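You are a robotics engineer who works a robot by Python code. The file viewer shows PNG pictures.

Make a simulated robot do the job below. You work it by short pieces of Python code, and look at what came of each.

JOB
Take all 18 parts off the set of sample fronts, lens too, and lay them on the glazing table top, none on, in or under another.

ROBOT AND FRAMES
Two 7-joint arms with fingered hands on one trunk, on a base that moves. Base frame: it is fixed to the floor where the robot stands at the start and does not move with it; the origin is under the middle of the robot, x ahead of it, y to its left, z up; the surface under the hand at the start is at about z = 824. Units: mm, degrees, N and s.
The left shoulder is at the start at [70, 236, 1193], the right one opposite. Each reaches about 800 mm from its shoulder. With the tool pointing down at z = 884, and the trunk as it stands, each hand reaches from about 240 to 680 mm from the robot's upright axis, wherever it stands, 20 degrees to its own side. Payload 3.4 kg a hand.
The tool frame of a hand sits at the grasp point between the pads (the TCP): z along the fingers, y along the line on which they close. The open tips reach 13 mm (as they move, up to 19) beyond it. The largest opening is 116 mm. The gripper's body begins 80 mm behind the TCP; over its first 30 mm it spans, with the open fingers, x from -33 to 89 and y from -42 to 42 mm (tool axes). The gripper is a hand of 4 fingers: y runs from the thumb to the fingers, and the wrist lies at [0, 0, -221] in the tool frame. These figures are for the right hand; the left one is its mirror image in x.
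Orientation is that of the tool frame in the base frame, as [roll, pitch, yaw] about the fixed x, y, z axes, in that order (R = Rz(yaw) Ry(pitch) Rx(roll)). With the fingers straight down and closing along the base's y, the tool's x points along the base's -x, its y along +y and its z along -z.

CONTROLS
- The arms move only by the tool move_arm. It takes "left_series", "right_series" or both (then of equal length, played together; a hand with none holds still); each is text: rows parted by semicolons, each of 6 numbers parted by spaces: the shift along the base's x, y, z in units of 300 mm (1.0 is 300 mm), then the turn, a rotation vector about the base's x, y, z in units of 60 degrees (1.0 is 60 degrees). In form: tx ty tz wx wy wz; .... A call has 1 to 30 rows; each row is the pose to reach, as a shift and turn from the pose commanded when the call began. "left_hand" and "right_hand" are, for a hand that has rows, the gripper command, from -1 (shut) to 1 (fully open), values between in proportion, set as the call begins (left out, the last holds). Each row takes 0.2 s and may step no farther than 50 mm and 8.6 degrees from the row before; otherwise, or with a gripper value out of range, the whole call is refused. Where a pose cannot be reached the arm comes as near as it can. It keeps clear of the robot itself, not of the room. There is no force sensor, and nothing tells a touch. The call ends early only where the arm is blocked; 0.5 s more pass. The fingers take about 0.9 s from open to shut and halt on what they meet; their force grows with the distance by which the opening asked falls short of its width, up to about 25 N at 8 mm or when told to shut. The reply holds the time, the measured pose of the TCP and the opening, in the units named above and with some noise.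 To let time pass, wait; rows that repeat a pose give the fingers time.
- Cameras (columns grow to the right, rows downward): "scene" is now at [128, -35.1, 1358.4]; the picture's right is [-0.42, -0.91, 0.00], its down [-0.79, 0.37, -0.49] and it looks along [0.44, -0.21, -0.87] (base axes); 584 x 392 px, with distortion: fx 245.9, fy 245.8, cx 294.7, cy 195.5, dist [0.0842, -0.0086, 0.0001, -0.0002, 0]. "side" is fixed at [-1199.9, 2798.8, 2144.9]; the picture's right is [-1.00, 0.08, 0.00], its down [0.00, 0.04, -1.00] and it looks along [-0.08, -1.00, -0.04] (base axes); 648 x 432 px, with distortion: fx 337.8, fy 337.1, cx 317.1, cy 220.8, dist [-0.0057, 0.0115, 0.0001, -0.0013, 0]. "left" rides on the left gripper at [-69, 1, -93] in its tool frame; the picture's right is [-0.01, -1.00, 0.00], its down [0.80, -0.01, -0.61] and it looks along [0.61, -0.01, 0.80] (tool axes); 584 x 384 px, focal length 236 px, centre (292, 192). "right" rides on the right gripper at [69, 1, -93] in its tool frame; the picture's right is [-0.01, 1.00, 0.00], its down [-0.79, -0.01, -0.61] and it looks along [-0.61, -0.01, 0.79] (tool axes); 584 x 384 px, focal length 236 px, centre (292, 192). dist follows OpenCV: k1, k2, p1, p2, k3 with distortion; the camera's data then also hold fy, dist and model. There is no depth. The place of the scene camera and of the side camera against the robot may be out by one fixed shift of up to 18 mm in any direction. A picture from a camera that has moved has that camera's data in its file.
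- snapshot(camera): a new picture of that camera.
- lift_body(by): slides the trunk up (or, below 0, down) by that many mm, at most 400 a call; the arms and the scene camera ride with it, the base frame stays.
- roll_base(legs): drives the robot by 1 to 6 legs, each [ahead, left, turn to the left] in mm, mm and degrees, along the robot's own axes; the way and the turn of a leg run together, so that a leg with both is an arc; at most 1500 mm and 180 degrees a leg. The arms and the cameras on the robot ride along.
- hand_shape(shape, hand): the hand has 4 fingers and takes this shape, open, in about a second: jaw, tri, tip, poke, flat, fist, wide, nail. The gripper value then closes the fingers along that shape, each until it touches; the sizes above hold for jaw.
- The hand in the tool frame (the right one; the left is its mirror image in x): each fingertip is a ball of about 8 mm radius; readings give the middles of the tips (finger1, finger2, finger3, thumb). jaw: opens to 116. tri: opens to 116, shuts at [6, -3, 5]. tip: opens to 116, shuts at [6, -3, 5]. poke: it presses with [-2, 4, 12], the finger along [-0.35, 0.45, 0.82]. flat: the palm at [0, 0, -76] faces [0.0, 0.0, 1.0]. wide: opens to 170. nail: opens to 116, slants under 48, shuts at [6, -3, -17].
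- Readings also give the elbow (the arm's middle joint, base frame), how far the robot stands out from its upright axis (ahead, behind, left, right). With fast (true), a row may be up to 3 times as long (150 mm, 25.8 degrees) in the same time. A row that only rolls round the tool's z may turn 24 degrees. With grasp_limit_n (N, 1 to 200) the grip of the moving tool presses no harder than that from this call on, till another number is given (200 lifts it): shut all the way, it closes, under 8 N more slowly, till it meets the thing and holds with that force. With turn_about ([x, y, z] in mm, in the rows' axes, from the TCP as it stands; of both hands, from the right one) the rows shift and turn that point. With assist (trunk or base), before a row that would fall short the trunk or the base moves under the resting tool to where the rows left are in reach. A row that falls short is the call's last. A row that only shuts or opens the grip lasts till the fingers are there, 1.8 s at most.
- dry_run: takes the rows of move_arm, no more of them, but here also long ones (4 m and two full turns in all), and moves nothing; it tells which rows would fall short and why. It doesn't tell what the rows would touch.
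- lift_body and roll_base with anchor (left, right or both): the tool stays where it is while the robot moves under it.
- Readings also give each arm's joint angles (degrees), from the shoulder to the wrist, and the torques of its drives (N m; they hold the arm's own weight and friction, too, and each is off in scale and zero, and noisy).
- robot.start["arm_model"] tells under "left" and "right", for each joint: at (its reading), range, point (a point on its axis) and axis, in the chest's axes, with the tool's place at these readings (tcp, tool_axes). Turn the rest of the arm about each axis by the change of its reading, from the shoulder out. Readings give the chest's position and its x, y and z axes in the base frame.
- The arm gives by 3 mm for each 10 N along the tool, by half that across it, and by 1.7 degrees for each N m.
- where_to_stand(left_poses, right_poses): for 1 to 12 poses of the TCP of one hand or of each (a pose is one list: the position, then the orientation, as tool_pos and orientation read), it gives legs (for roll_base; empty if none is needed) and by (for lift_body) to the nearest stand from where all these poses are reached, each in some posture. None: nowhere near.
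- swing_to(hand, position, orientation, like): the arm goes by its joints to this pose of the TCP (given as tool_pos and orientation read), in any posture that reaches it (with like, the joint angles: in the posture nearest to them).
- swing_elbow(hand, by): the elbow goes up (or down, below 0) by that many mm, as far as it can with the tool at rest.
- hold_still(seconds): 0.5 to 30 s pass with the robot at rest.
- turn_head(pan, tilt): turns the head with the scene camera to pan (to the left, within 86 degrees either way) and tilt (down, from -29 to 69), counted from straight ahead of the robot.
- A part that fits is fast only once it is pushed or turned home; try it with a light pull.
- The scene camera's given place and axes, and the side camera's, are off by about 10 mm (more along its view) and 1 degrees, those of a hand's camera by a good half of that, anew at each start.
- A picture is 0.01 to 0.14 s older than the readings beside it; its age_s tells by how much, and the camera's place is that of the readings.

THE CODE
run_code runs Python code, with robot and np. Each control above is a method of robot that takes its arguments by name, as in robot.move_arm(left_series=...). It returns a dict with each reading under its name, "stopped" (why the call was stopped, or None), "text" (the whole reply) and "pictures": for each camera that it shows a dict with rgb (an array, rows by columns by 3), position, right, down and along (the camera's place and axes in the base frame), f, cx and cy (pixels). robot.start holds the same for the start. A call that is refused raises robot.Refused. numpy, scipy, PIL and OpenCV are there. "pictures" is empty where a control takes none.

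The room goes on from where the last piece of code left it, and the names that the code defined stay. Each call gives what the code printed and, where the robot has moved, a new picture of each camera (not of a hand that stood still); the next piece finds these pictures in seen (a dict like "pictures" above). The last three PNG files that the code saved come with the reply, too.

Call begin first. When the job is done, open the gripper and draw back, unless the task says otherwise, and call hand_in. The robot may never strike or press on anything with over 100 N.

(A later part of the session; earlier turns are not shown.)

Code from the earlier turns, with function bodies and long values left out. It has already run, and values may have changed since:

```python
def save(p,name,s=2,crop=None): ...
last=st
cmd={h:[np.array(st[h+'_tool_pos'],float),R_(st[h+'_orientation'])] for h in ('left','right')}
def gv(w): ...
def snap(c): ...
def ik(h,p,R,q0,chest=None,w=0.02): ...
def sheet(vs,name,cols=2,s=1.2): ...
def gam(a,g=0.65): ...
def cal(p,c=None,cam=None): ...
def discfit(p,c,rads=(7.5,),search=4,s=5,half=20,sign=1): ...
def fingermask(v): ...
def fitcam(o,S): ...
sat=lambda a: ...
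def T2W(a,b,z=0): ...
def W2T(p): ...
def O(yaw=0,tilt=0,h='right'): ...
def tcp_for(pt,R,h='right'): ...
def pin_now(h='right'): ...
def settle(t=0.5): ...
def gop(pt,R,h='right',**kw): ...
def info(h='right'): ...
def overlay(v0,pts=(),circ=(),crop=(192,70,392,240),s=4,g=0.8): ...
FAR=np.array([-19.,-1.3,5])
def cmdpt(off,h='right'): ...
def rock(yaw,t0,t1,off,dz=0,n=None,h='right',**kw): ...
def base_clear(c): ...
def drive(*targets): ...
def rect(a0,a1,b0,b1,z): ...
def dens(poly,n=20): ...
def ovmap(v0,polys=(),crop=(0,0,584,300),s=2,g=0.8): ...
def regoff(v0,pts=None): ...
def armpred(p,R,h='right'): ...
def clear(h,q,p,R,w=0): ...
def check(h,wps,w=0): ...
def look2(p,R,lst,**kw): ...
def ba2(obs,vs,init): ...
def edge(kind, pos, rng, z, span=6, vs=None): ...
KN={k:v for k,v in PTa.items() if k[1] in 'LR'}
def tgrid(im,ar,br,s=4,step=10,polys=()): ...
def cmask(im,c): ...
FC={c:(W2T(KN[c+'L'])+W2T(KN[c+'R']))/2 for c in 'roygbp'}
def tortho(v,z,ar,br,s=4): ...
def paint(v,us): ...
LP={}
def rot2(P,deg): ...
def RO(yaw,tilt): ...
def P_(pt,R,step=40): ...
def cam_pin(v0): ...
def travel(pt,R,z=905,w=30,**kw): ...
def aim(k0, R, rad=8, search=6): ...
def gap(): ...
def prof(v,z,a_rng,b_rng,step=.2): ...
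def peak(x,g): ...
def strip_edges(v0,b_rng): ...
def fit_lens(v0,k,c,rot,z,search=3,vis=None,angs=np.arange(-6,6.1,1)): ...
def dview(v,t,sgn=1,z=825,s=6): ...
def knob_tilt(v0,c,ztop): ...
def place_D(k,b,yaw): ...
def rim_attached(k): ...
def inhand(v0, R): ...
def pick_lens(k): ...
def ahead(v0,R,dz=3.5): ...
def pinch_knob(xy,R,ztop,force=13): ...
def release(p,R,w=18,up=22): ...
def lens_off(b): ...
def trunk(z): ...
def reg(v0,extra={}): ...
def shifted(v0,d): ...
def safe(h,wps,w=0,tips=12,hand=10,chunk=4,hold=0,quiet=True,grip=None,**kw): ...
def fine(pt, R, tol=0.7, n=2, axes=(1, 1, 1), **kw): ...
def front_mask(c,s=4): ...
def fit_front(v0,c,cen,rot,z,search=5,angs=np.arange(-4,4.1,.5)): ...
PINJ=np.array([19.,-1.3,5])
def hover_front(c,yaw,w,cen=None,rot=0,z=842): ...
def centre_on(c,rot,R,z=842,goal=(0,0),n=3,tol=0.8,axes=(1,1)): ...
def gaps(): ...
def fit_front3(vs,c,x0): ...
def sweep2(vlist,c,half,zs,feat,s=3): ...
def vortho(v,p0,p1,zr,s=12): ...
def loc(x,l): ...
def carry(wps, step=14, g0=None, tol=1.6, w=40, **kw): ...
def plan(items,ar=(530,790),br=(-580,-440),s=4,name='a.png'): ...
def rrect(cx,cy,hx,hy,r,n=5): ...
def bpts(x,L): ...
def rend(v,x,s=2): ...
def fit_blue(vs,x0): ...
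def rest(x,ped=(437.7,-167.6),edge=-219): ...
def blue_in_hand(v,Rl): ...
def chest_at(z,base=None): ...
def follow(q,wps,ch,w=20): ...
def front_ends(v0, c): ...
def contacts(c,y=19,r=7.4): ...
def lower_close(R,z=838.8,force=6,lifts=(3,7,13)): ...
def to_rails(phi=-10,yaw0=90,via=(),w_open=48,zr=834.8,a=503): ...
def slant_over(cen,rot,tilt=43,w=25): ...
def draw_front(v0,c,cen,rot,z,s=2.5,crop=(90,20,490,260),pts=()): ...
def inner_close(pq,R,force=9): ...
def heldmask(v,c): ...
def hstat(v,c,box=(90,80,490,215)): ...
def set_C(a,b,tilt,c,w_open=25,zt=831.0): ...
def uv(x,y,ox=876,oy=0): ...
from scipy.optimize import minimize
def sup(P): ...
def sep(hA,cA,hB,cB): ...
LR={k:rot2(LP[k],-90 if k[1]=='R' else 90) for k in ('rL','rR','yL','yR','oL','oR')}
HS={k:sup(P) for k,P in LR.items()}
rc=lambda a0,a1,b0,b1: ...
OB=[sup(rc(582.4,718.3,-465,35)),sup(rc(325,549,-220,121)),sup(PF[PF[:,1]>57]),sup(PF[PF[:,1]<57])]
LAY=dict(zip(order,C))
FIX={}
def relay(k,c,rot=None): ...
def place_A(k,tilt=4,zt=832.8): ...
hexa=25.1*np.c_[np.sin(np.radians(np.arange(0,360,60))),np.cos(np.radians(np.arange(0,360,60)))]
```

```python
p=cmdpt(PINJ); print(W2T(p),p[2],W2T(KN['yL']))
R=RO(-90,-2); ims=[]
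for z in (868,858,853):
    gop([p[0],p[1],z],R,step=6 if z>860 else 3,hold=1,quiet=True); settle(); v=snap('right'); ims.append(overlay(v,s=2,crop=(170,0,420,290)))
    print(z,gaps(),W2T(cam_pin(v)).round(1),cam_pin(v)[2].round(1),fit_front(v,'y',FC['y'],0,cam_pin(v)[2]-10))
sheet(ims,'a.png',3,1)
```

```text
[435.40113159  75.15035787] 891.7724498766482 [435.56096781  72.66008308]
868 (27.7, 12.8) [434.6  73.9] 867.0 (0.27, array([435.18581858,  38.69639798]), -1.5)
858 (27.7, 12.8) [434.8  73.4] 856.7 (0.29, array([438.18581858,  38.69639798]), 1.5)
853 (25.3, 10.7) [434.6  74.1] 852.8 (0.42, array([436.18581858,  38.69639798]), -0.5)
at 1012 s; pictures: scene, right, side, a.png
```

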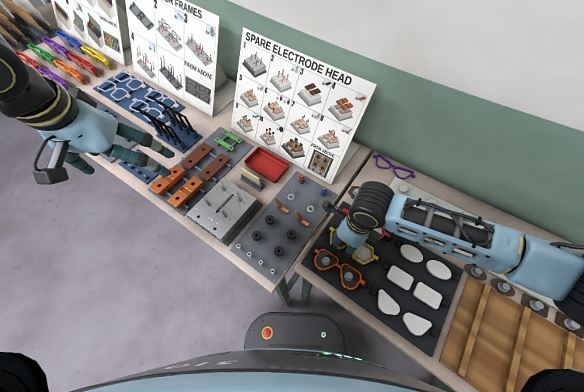

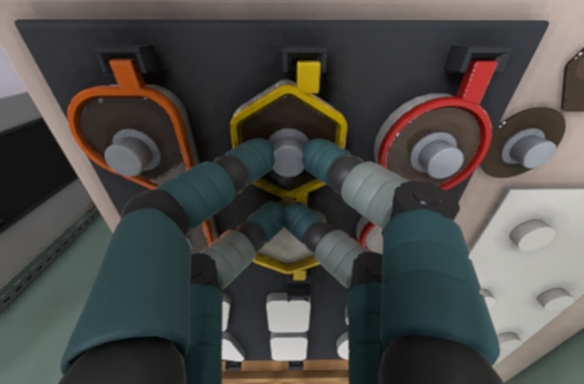

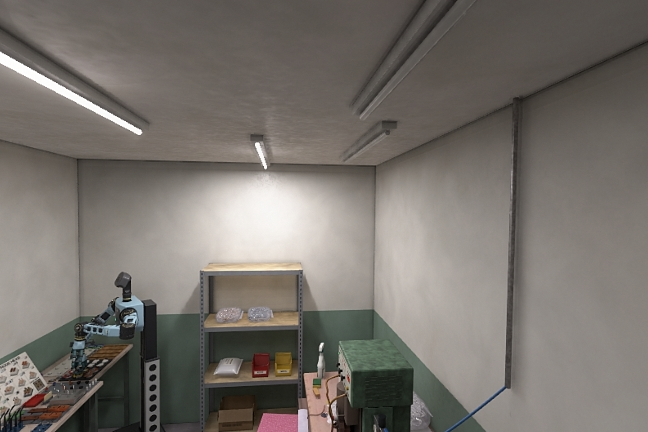

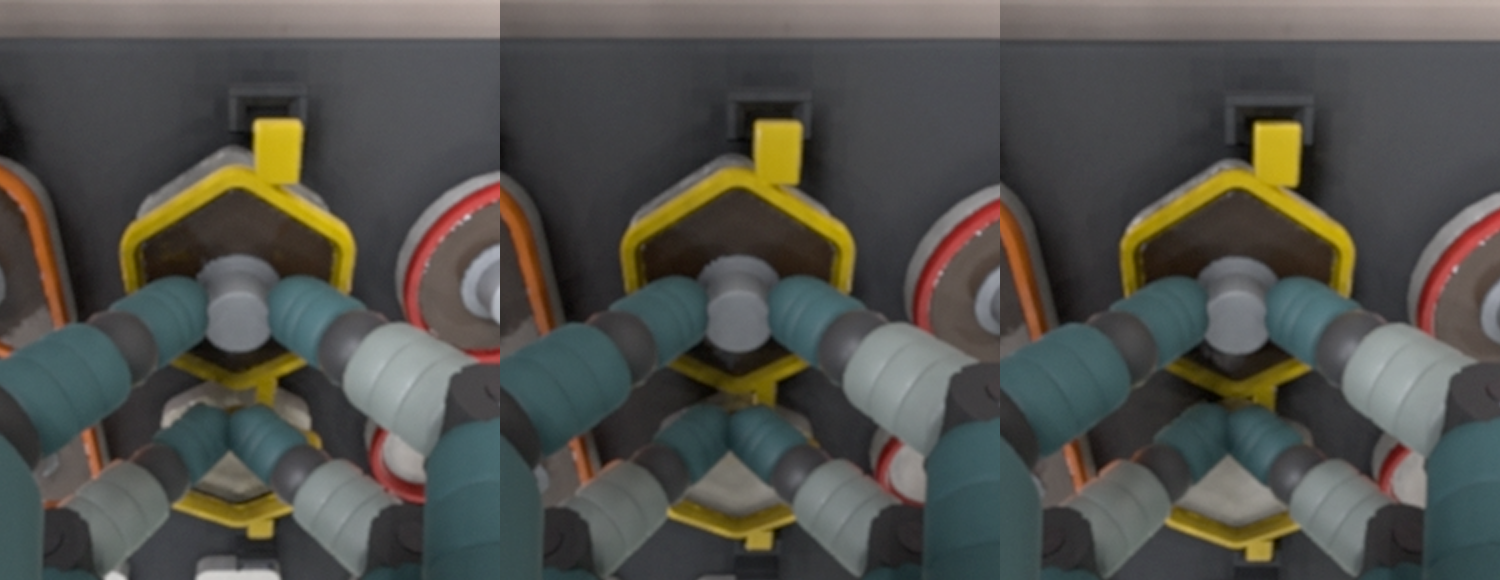

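```python
def pry(k,t1=-14,dz=-1.2,t0=-2):
    yaw=90 if k[1]=='R' else -90; ims=[overlay(snap('right'),s=2,crop=(170,0,420,290))]
    rock(yaw+1.4,t0,(t0+t1)/2,FAR,dz=dz,hold=1,grasp_limit_n=13); ims.append(overlay(snap('right'),s=2,crop=(170,0,420,290))); print(gaps(),last['right_fingertips'])
    rock(yaw+1.4,(t0+t1)/2,t1,FAR,hold=2); settle(); ims.append(overlay(snap('right'),s=2,crop=(170,0,420,290))); print(gaps(),last['right_fingertips'],pin_now().round(1))
    sheet(ims,'a.png',3,1)
gop(np.r_[p[:2],850.3]+T2W(0.3,0.8),R,step=1.5,hold=2,quiet=True)
pry('yL')
```

```text
(25.3, 9.1) [[19.2, 13.9, 4.4], [-18.7, 1.5, 1.4], [-19.3, -7.6, 4.9], [19.0, -11.4, 5.1]]
(25.8, 9.1) [[19.2, 13.9, 4.4], [-18.7, 1.5, 1.4], [-19.3, -7.6, 4.9], [19.0, -11.9, 3.6]] [433.6  86.1 858.6]
at 1015 s; pictures: scene, right, side, a.png
```

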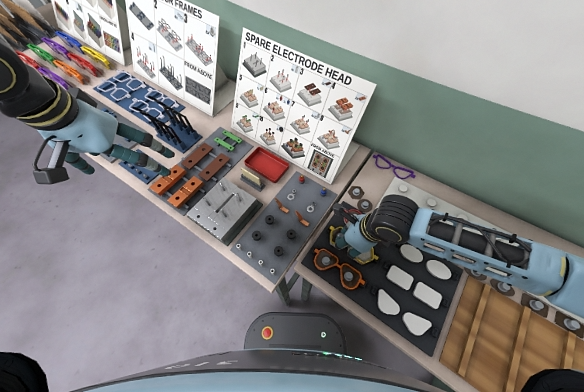

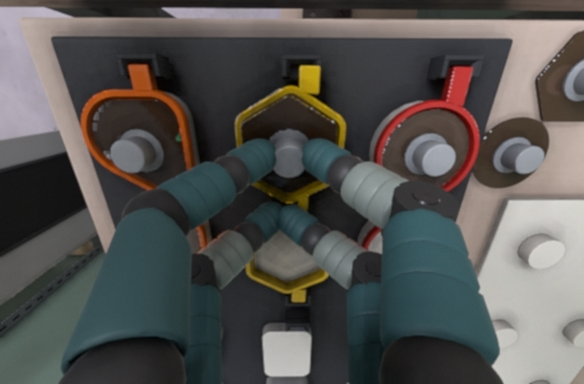

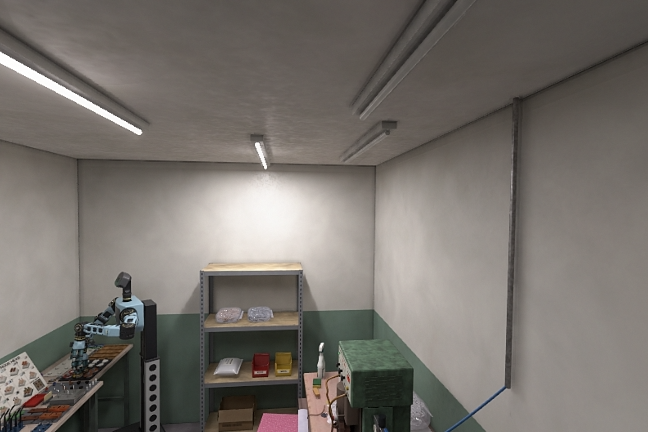

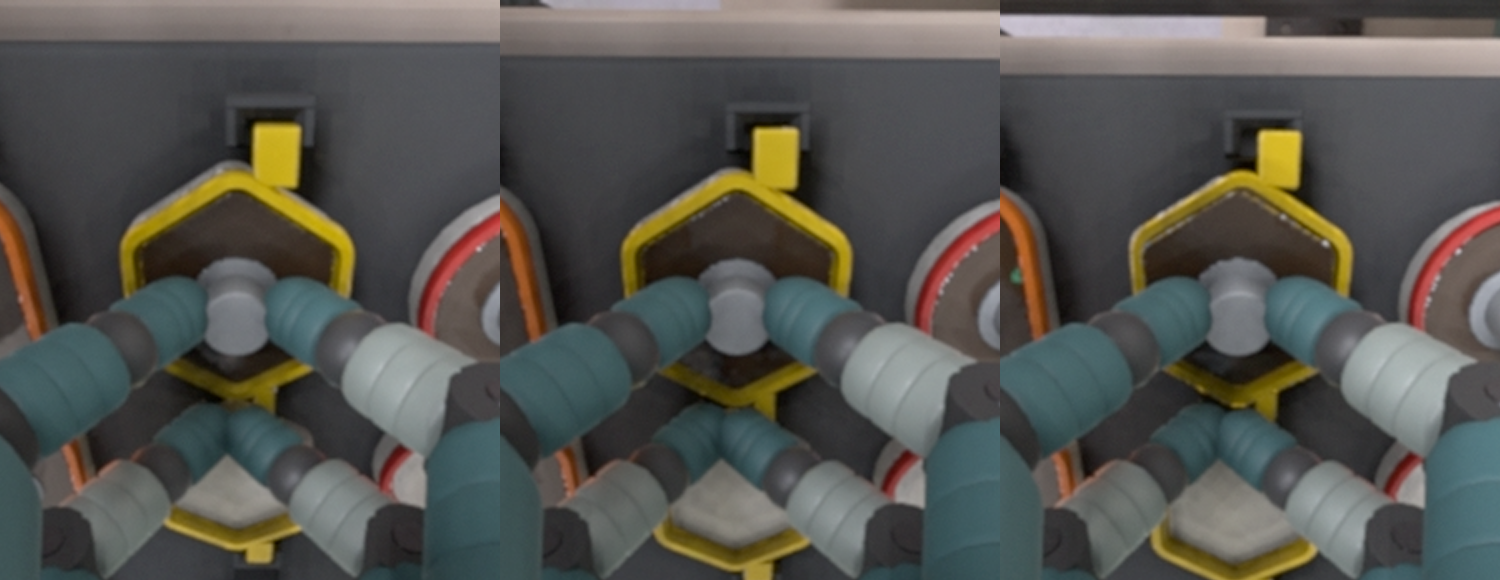

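```python
ims=[overlay(snap('right'),s=3,crop=(200,30,380,230))]
p=cmdpt(PINJ)
for dz in (4,8):
    gop(p+[0,0,dz],cmd['right'][1],step=2,hold=1,quiet=True); settle(); ims.append(overlay(snap('right'),s=3,crop=(200,30,380,230))); print(gaps(),last['right_fingertips'])
sheet(ims,'a.png',3,1)
```

```text
(26.4, 11.4) [[19.5, 14.5, 5.9], [-19.5, 3.8, 3.2], [-19.3, -7.6, 4.9], [18.9, -11.9, 5.1]]
(26.4, 11.4) [[19.5, 14.5, 5.9], [-19.5, 3.8, 3.2], [-19.3, -7.6, 4.9], [18.9, -11.9, 5.1]]
at 1018 s; pictures: scene, right, side, a.png
```

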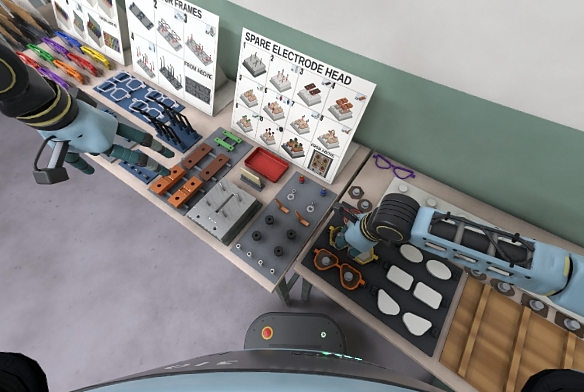

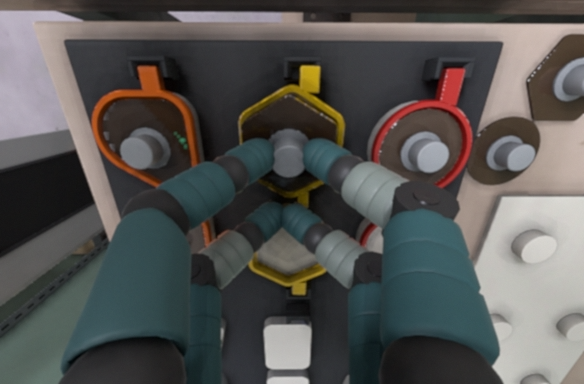

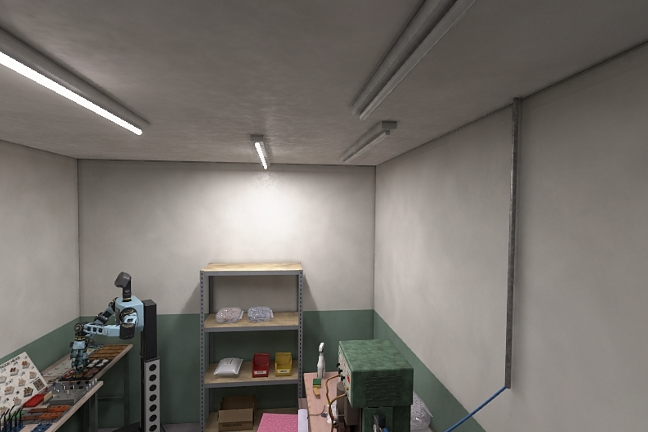

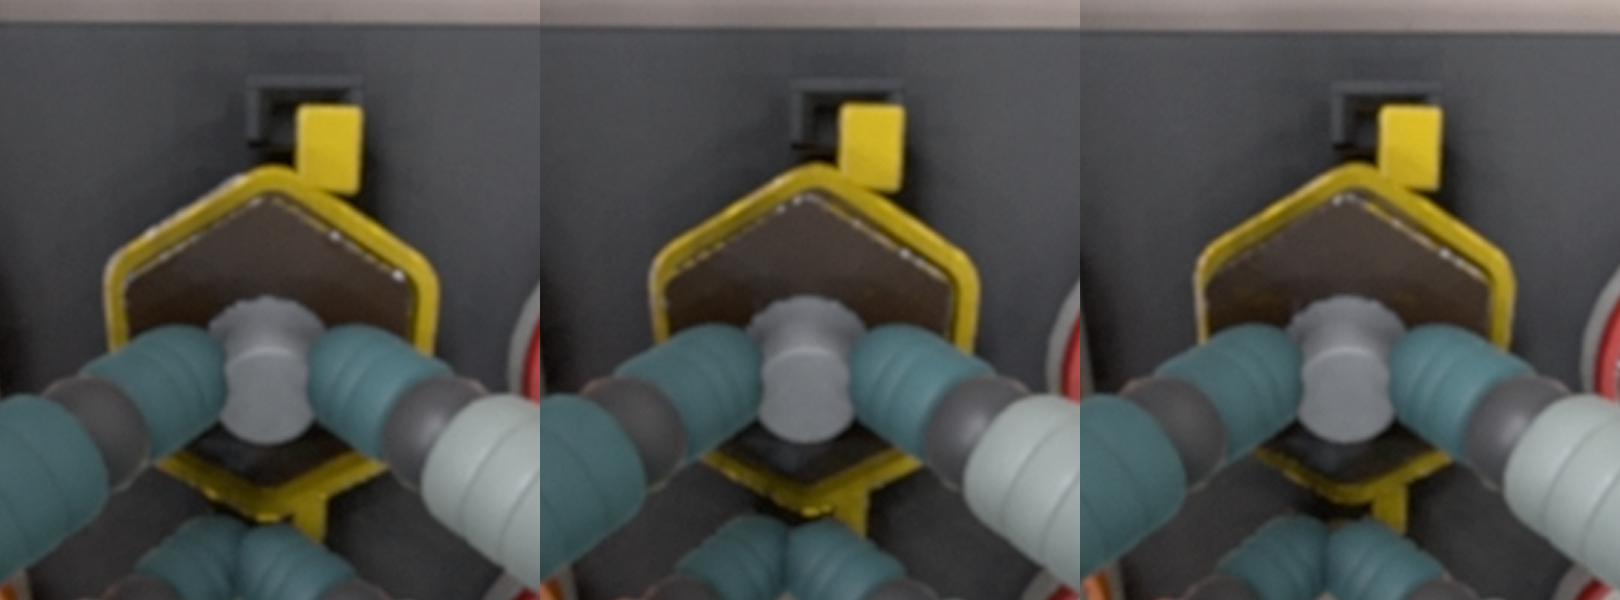

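```python
p=cmdpt(PINJ); gop(p+[0,0,10],cmd['right'][1],step=5,quiet=True,grasp_limit_n=8); gop(p+[0,0,24],RO(-90,4),step=8,hold=1,quiet=True); settle(); v=snap('right'); print(gaps(),inhand(v,RO(-90,4)))
save(overlay(v,s=3,crop=(170,0,420,290)),'c.png',1)
print(fit_front(v,'y',FC['y'],0,841,search=6,angs=np.arange(-6,6.1,.5)))
```

```text
(26.4, 12.2) top 0.5 (0.76) flange 1.1 (0.37) ahead of the pinch
(0.42, array([437.68581858,  37.69639798]), -1.0)
at 1021 s; pictures: scene, right, side, c.png
```

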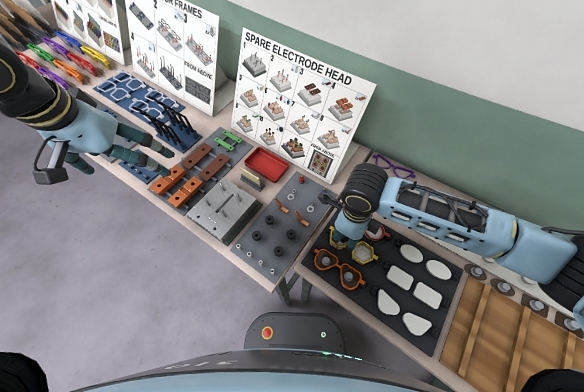

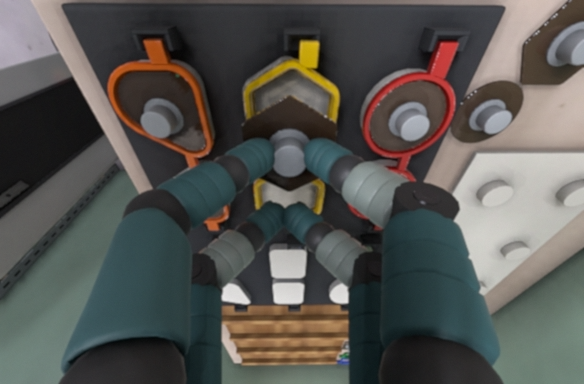

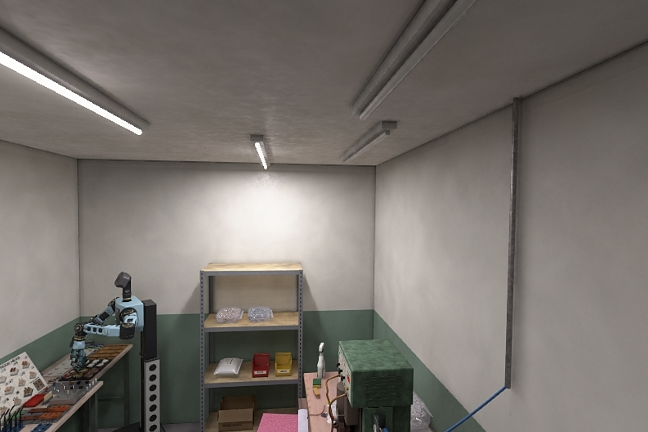

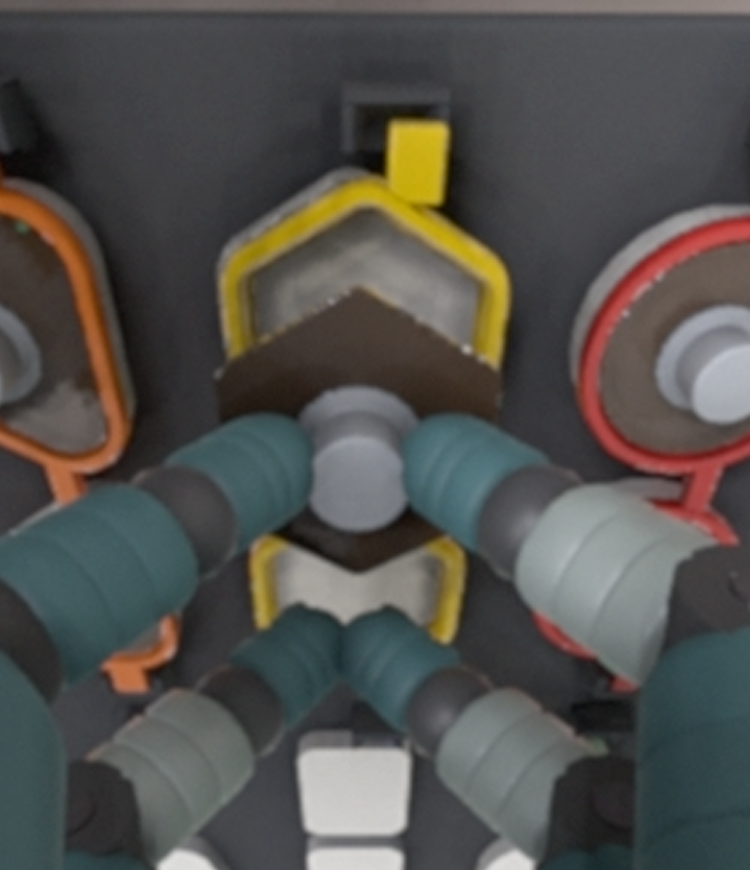

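```python
kt,fl=place_A('yL')
```

```text
(np.float64(532.850565793986), np.float64(68.37237202196678), 885) [26.4 12.2] [48, 43, -74, 96, 56, -83, 41]
(630.0, 61.9, 878) [27.4 12.2] [57, 38, -77, 73, 64, -73, -21]
(630.0, 61.9, 843) [27.4 12.2] [54, 35, -78, 67, 63, -69, -23]
pin [631.3  61.9] 837.0 lens 0.88 [633.2  63.6] 91.0 top [632.4  63.8] shift [-2.8 -1.8]
pin [627.2  59.4] 837.4 lens 0.82 [629.1  60.9] 91.0 top [628.2  61.4] shift [1.3 0.8]
after (0.99, array([630. ,  62.3]), 0.96, array([631. ,  62.4])) (0.9573281353170224, array([630.4,  62.2]), np.float64(89.0))
at 1039 s; pictures: scene, right, side, a.png, b.png
```

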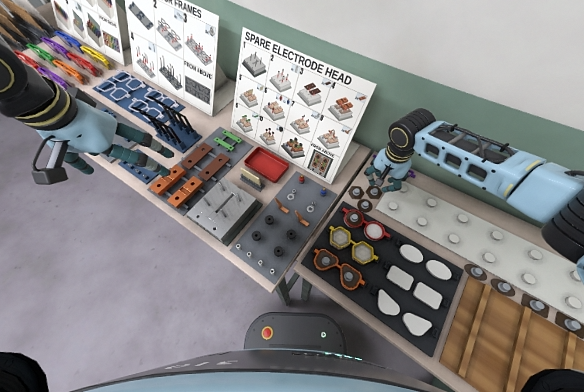

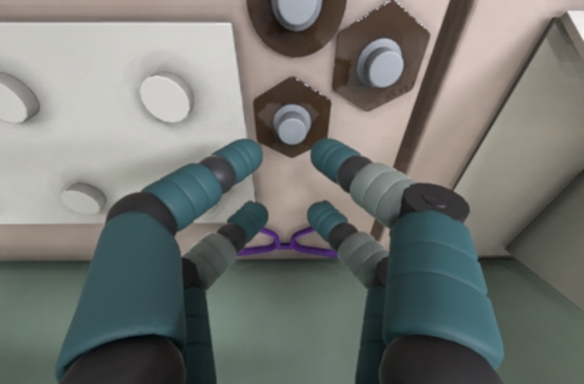

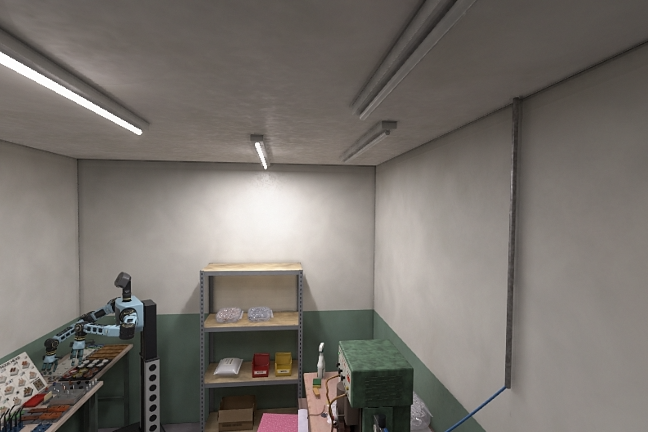

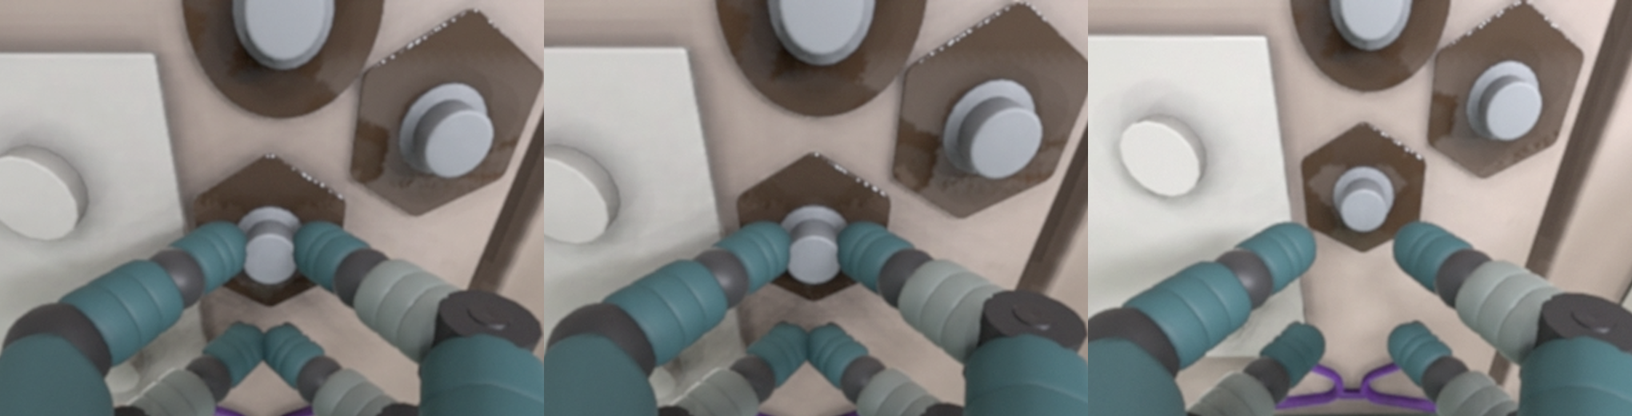

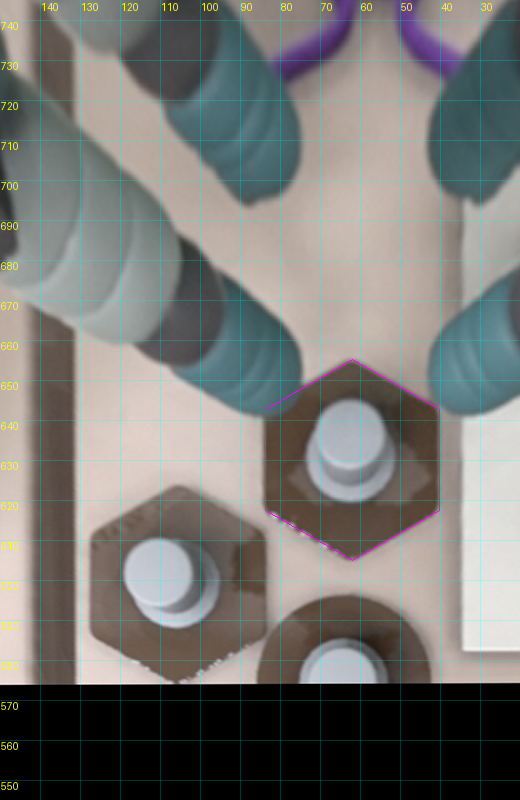

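```python
relay('yL',(630.3,62.2))
def pick2(k,t1=-13,dz=-1.2):
    yaw=90 if k[1]=='R' else -90; K=KN[k]; R=RO(yaw,4)
    travel([K[0],K[1],873],R,grip=gv(22),z=895)
    xy,v=aim(K,R); C_=(190,20,390,290); ims=[overlay(v,s=2,crop=C_,circ=[(K,8)])]
    if pinch_knob(xy,R,854.1):
        rock(yaw+1.4,4,-2,PINJ); ims.append(overlay(snap('right'),s=2,crop=C_))
        rock(yaw+1.4,-2,(t1-2)/2,FAR,dz=dz); rock(yaw+1.4,(t1-2)/2,t1,FAR,hold=2); ims.append(overlay(snap('right'),s=2,crop=C_)); print(gaps(),last['right_fingertips'])
        p=cmdpt(PINJ); gop(p+[0,0,9],cmd['right'][1],step=2.5,hold=1,quiet=True); settle(); ims.append(overlay(snap('right'),s=2,crop=C_)); print(gaps())
    sheet(ims,'a.png',4,1)
def clear_up(k):
    yaw=90 if k[1]=='R' else -90; p=cmdpt(PINJ); gop(p+[0,0,10],cmd['right'][1],step=5,quiet=True,grasp_limit_n=8); gop(p+[0,0,24],RO(yaw,4),step=8,hold=1,quiet=True); settle(); v=snap('right'); print(gaps(),inhand(v,RO(yaw,4)))
    save(overlay(v,s=2,crop=(170,0,420,290)),'c.png',1)
pick2('rL')
```

```text
gap 4.9 {'rR': [573.2, 64], 'yR': [599.3, 106], 'yL': [630.3, 62.2], 'rL': [653.5, 109.5], 'oR': [686.9, 61.6], 'oL': [706.0, 110.5]}
aim score 1.00 seen-map [0.  0.4] move [0.7 3.1]
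knob ahead -0.8 (1.00)
gap 25.7 [[19.3, 11.9, 3.9], [-18.6, 4.7, 3.8], [-19.7, -5.8, 3.8], [19.0, -13.8, 3.8]] pin [508.6  83.4 849.9] top -0.0 (0.71) flange -0.4 (0.47) ahead of the pinch
(25.5, 10.4) [[18.9, 11.7, 5.4], [-19.1, 4.4, 3.0], [-18.7, -6.0, 2.6], [19.0, -13.8, 3.8]]
(27.1, 12.1)
at 1053 s; pictures: scene, right, side, a.png
```

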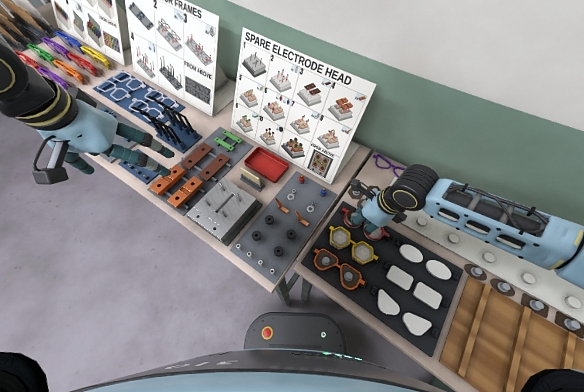

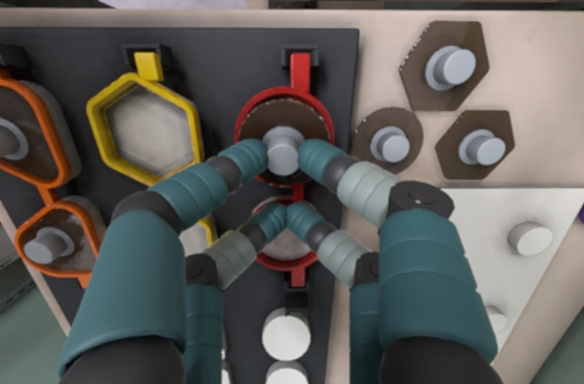

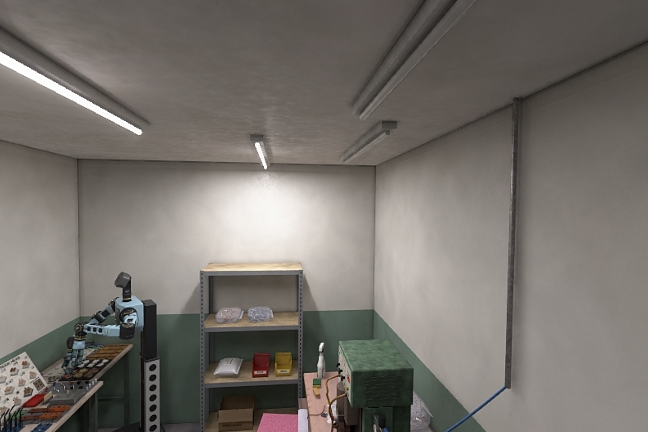

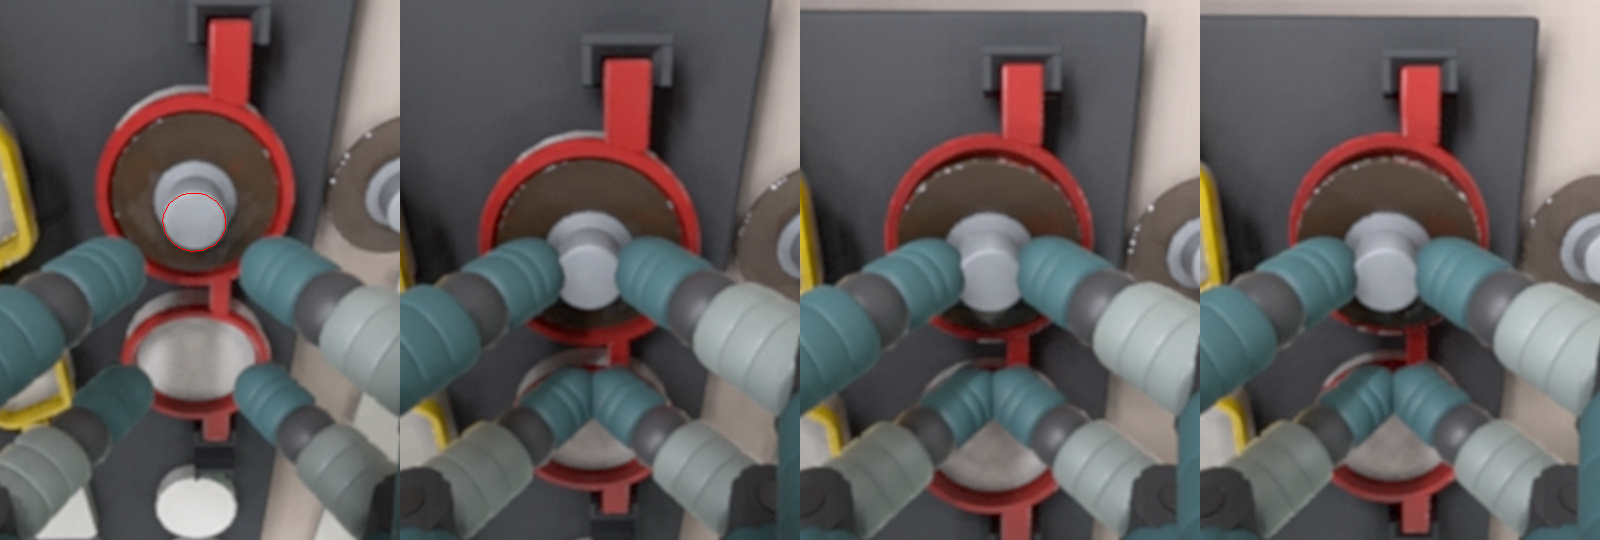

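```python
clear_up('rL'); kt,fl=place_A('rL')
```

```text
(27.9, 13.0) top -0.2 (0.78) flange -0.5 (0.50) ahead of the pinch
(np.float64(581.7936694766454), 70, 885) [27.9 13. ] [52, 41, -74, 86, 60, -80, 33]
(653.5, 85, 878) [27.2 13. ] [59, 31, -76, 60, 64, -73, -26]
(653.5, 109.5, 843) [27.2 11.4] [58, 21, -76, 45, 64, -68, -31]
pin [654.7 110.4] 837.8 lens 0.91 [655.6 110.3] 93.0 top [654.9 110.6] shift [-1.8 -0.9]
pin [652.1 107.6] 837.4 lens 0.88 [653.2 107.7] 87.0 top [652.5 107.8] shift [0.6 1.7]
after (1.0, array([652. , 109.1]), 0.99, array([653. , 109.2])) (0.9058809986419587, array([652.8, 109.4]), np.float64(92.0))
at 1075 s; pictures: scene, right, side, c.png, a.png, b.png
```

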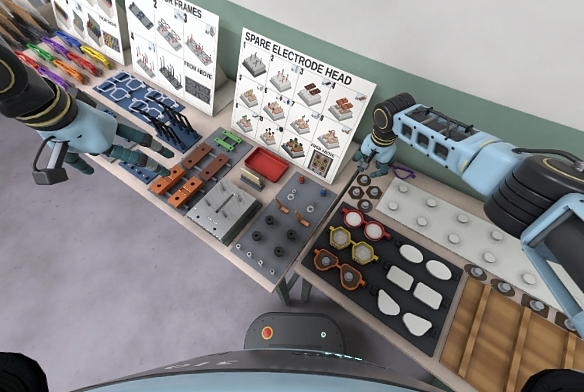

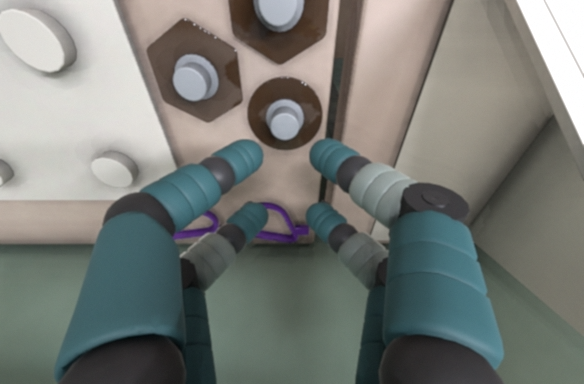

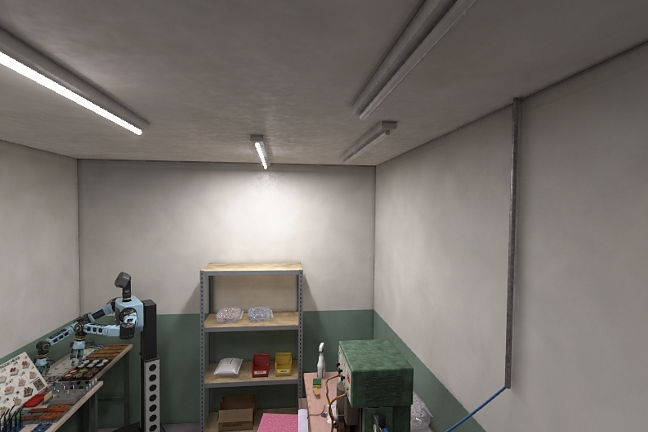

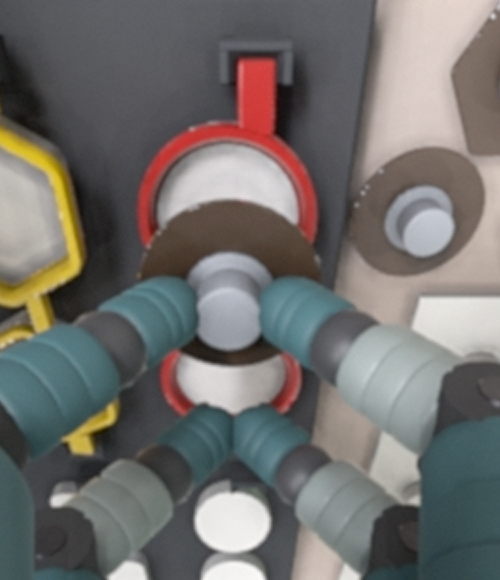

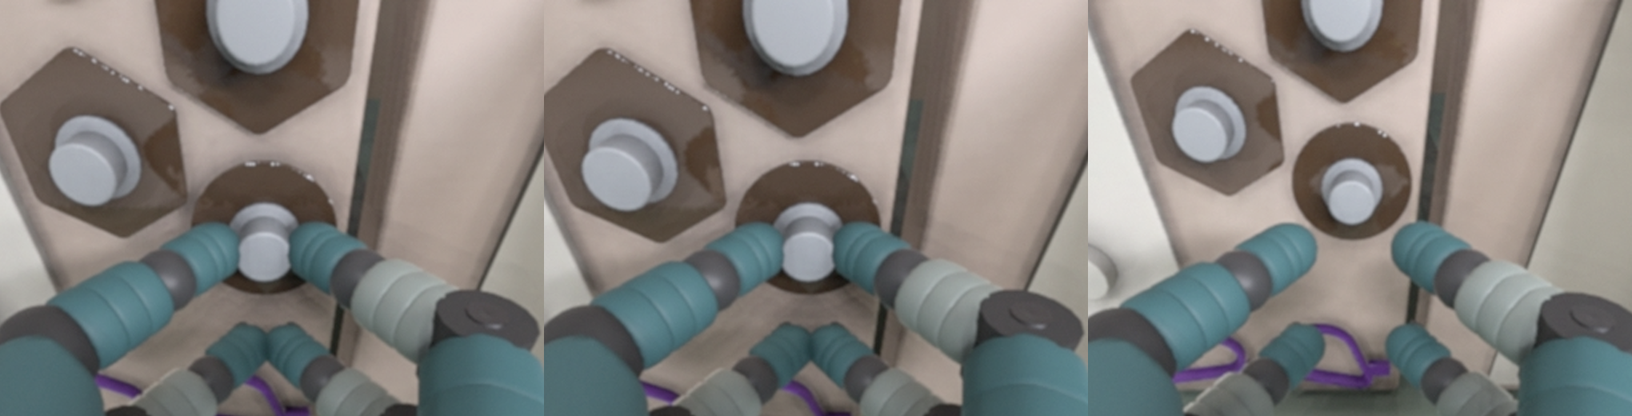

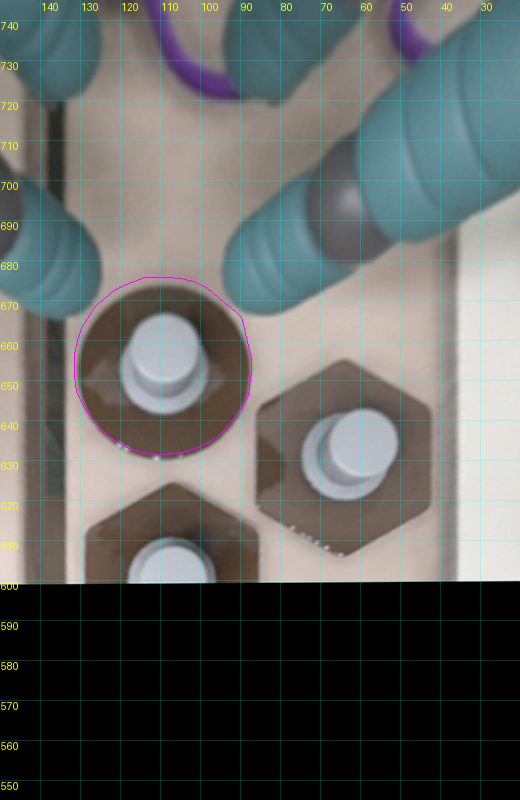

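```python
relay('rL',(652.5,108.3))
for z in (1320,1280,1250):
    ch=chest_at(z); o=[]
    for a,b,zz,yaw,tl in ((362,4,850,90,-13),(362,72,850,-90,-13),(362,72,900,-90,4),(687,61,833,0,10),(706,110,833,0,10),(706,110,878,0,10)):
        q,e=ik('right',*P_(T2W(a,b,zz),RO(yaw,tl))[:2],np.array([50,40,-80,90,58,-75,-yaw]),ch); o.append((int(q[3]),int(q[5]),round(e,1)))
    print(z,o)
pick2('oR',t1=-14)
```

```text
gap 5.4 {'rR': [573.2, 64], 'yR': [599.3, 106], 'yL': [630.3, 62.2], 'rL': [652.5, 108.3], 'oR': [686.5, 61.9], 'oL': [705.4, 110.5]}
1320 [(110, -91, np.float64(0.0)), (121, -65, np.float64(0.0)), (120, -91, np.float64(0.0)), (50, -62, np.float64(0.0)), (11, -56, np.float64(2.9)), (37, -66, np.float64(0.0))]
1280 [(116, -96, np.float64(0.0)), (128, -70, np.float64(0.0)), (125, -95, np.float64(0.0)), (60, -67, np.float64(0.0)), (35, -65, np.float64(0.0)), (47, -72, np.float64(0.0))]
1250 [(121, -99, np.float64(0.0)), (132, -74, np.float64(0.0)), (128, -99, np.float64(0.0)), (65, -71, np.float64(0.0)), (44, -70, np.float64(0.0)), (52, -76, np.float64(0.0))]
aim score 0.98 seen-map [0.  1.2] move [0.8 0.8]
knob ahead -0.6 (0.99)
gap 24.8 [[19.0, 12.1, 3.2], [-19.8, 4.0, 4.4], [-19.4, -5.8, 4.7], [19.3, -12.7, 3.4]] pin [363.3  15.  850.9] top -1.0 (0.72) flange 4.9 (0.50) ahead of the pinch
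(24.8, 10.2) [[19.0, 12.1, 3.2], [-19.8, 4.0, 4.4], [-19.0, -6.2, 2.8], [19.3, -12.7, 3.4]]
(25.9, 10.9)
at 1090 s; pictures: scene, right, side, a.png
```

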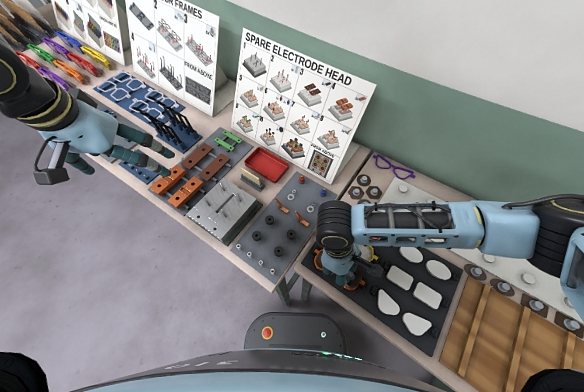

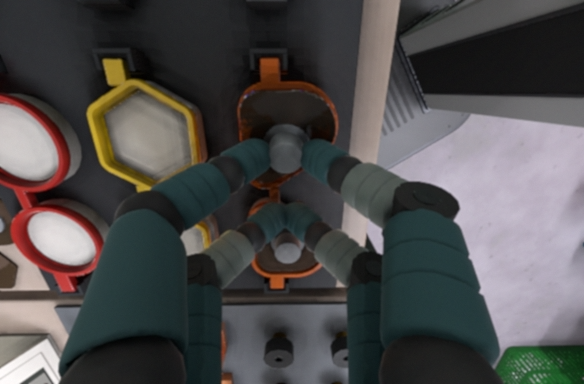

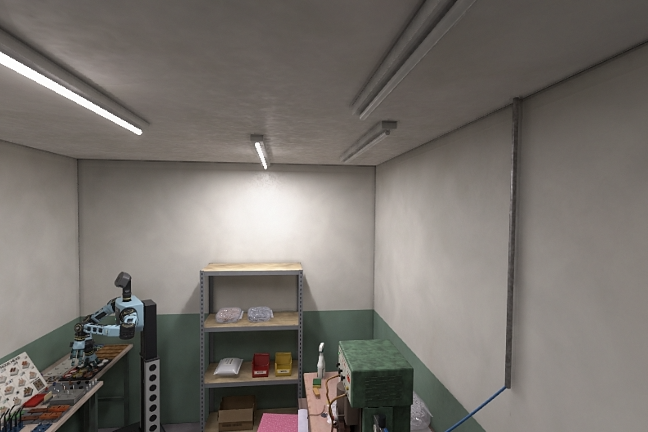

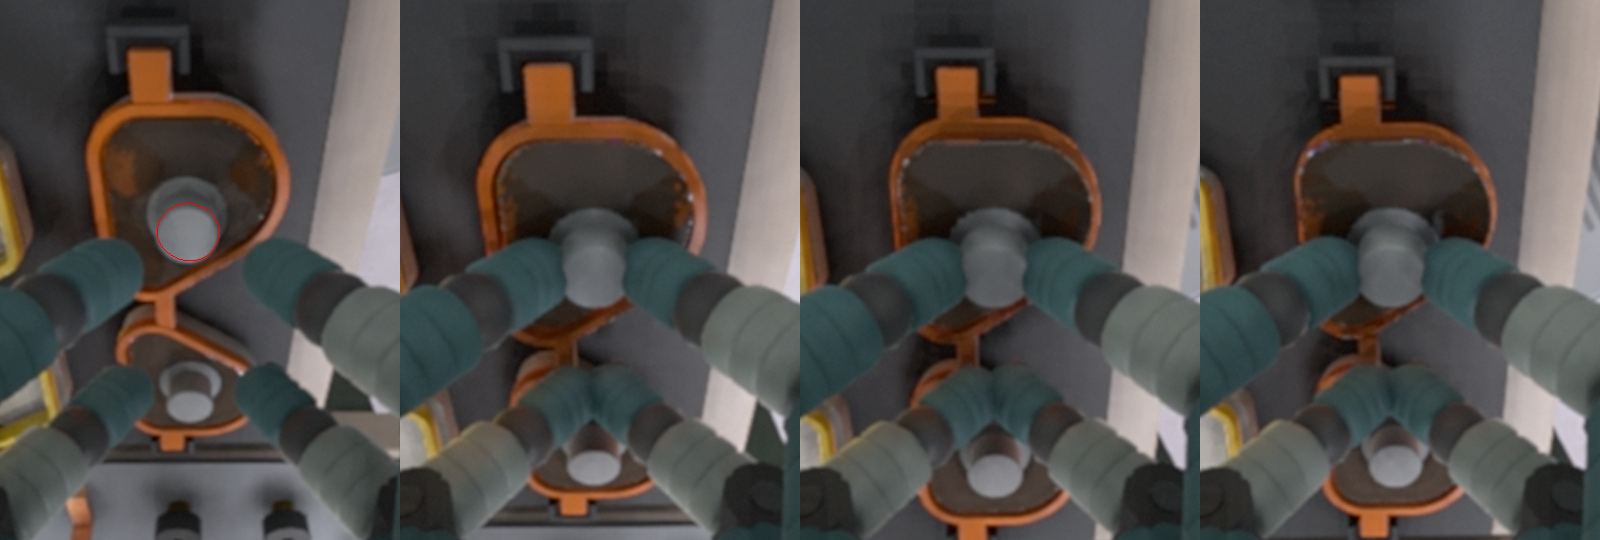

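```python
clear_up('oR'); kt,fl=place_A('oR',tilt=7)
```

```text
(27.7, 10.9) top -1.6 (0.84) flange 4.3 (0.45) ahead of the pinch
(np.float64(524.4818038563942), np.float64(34.44299433528643), 885) [27.7 10.9] [56, 50, -86, 102, 60, -71, -45]
(686.5, 61.9, 878) [29.7 11.3] [60, 32, -76, 57, 64, -70, -30]
(686.5, 61.9, 843) [30.4 13. ] [57, 28, -76, 49, 63, -66, -33]
pin [688.9  62.2] 837.3 lens 0.72 [688.4  61.9] -90.0 top [685.9  63.3] shift [-0.7 -0.7]
after (0.98, array([684.2,  61.6]), 0.95, array([685.8,  61.9])) (0.6463702832009106, array([685.8,  61.7]), np.float64(-84.0))
at 1107 s; pictures: scene, right, side, c.png, a.png, b.png
```

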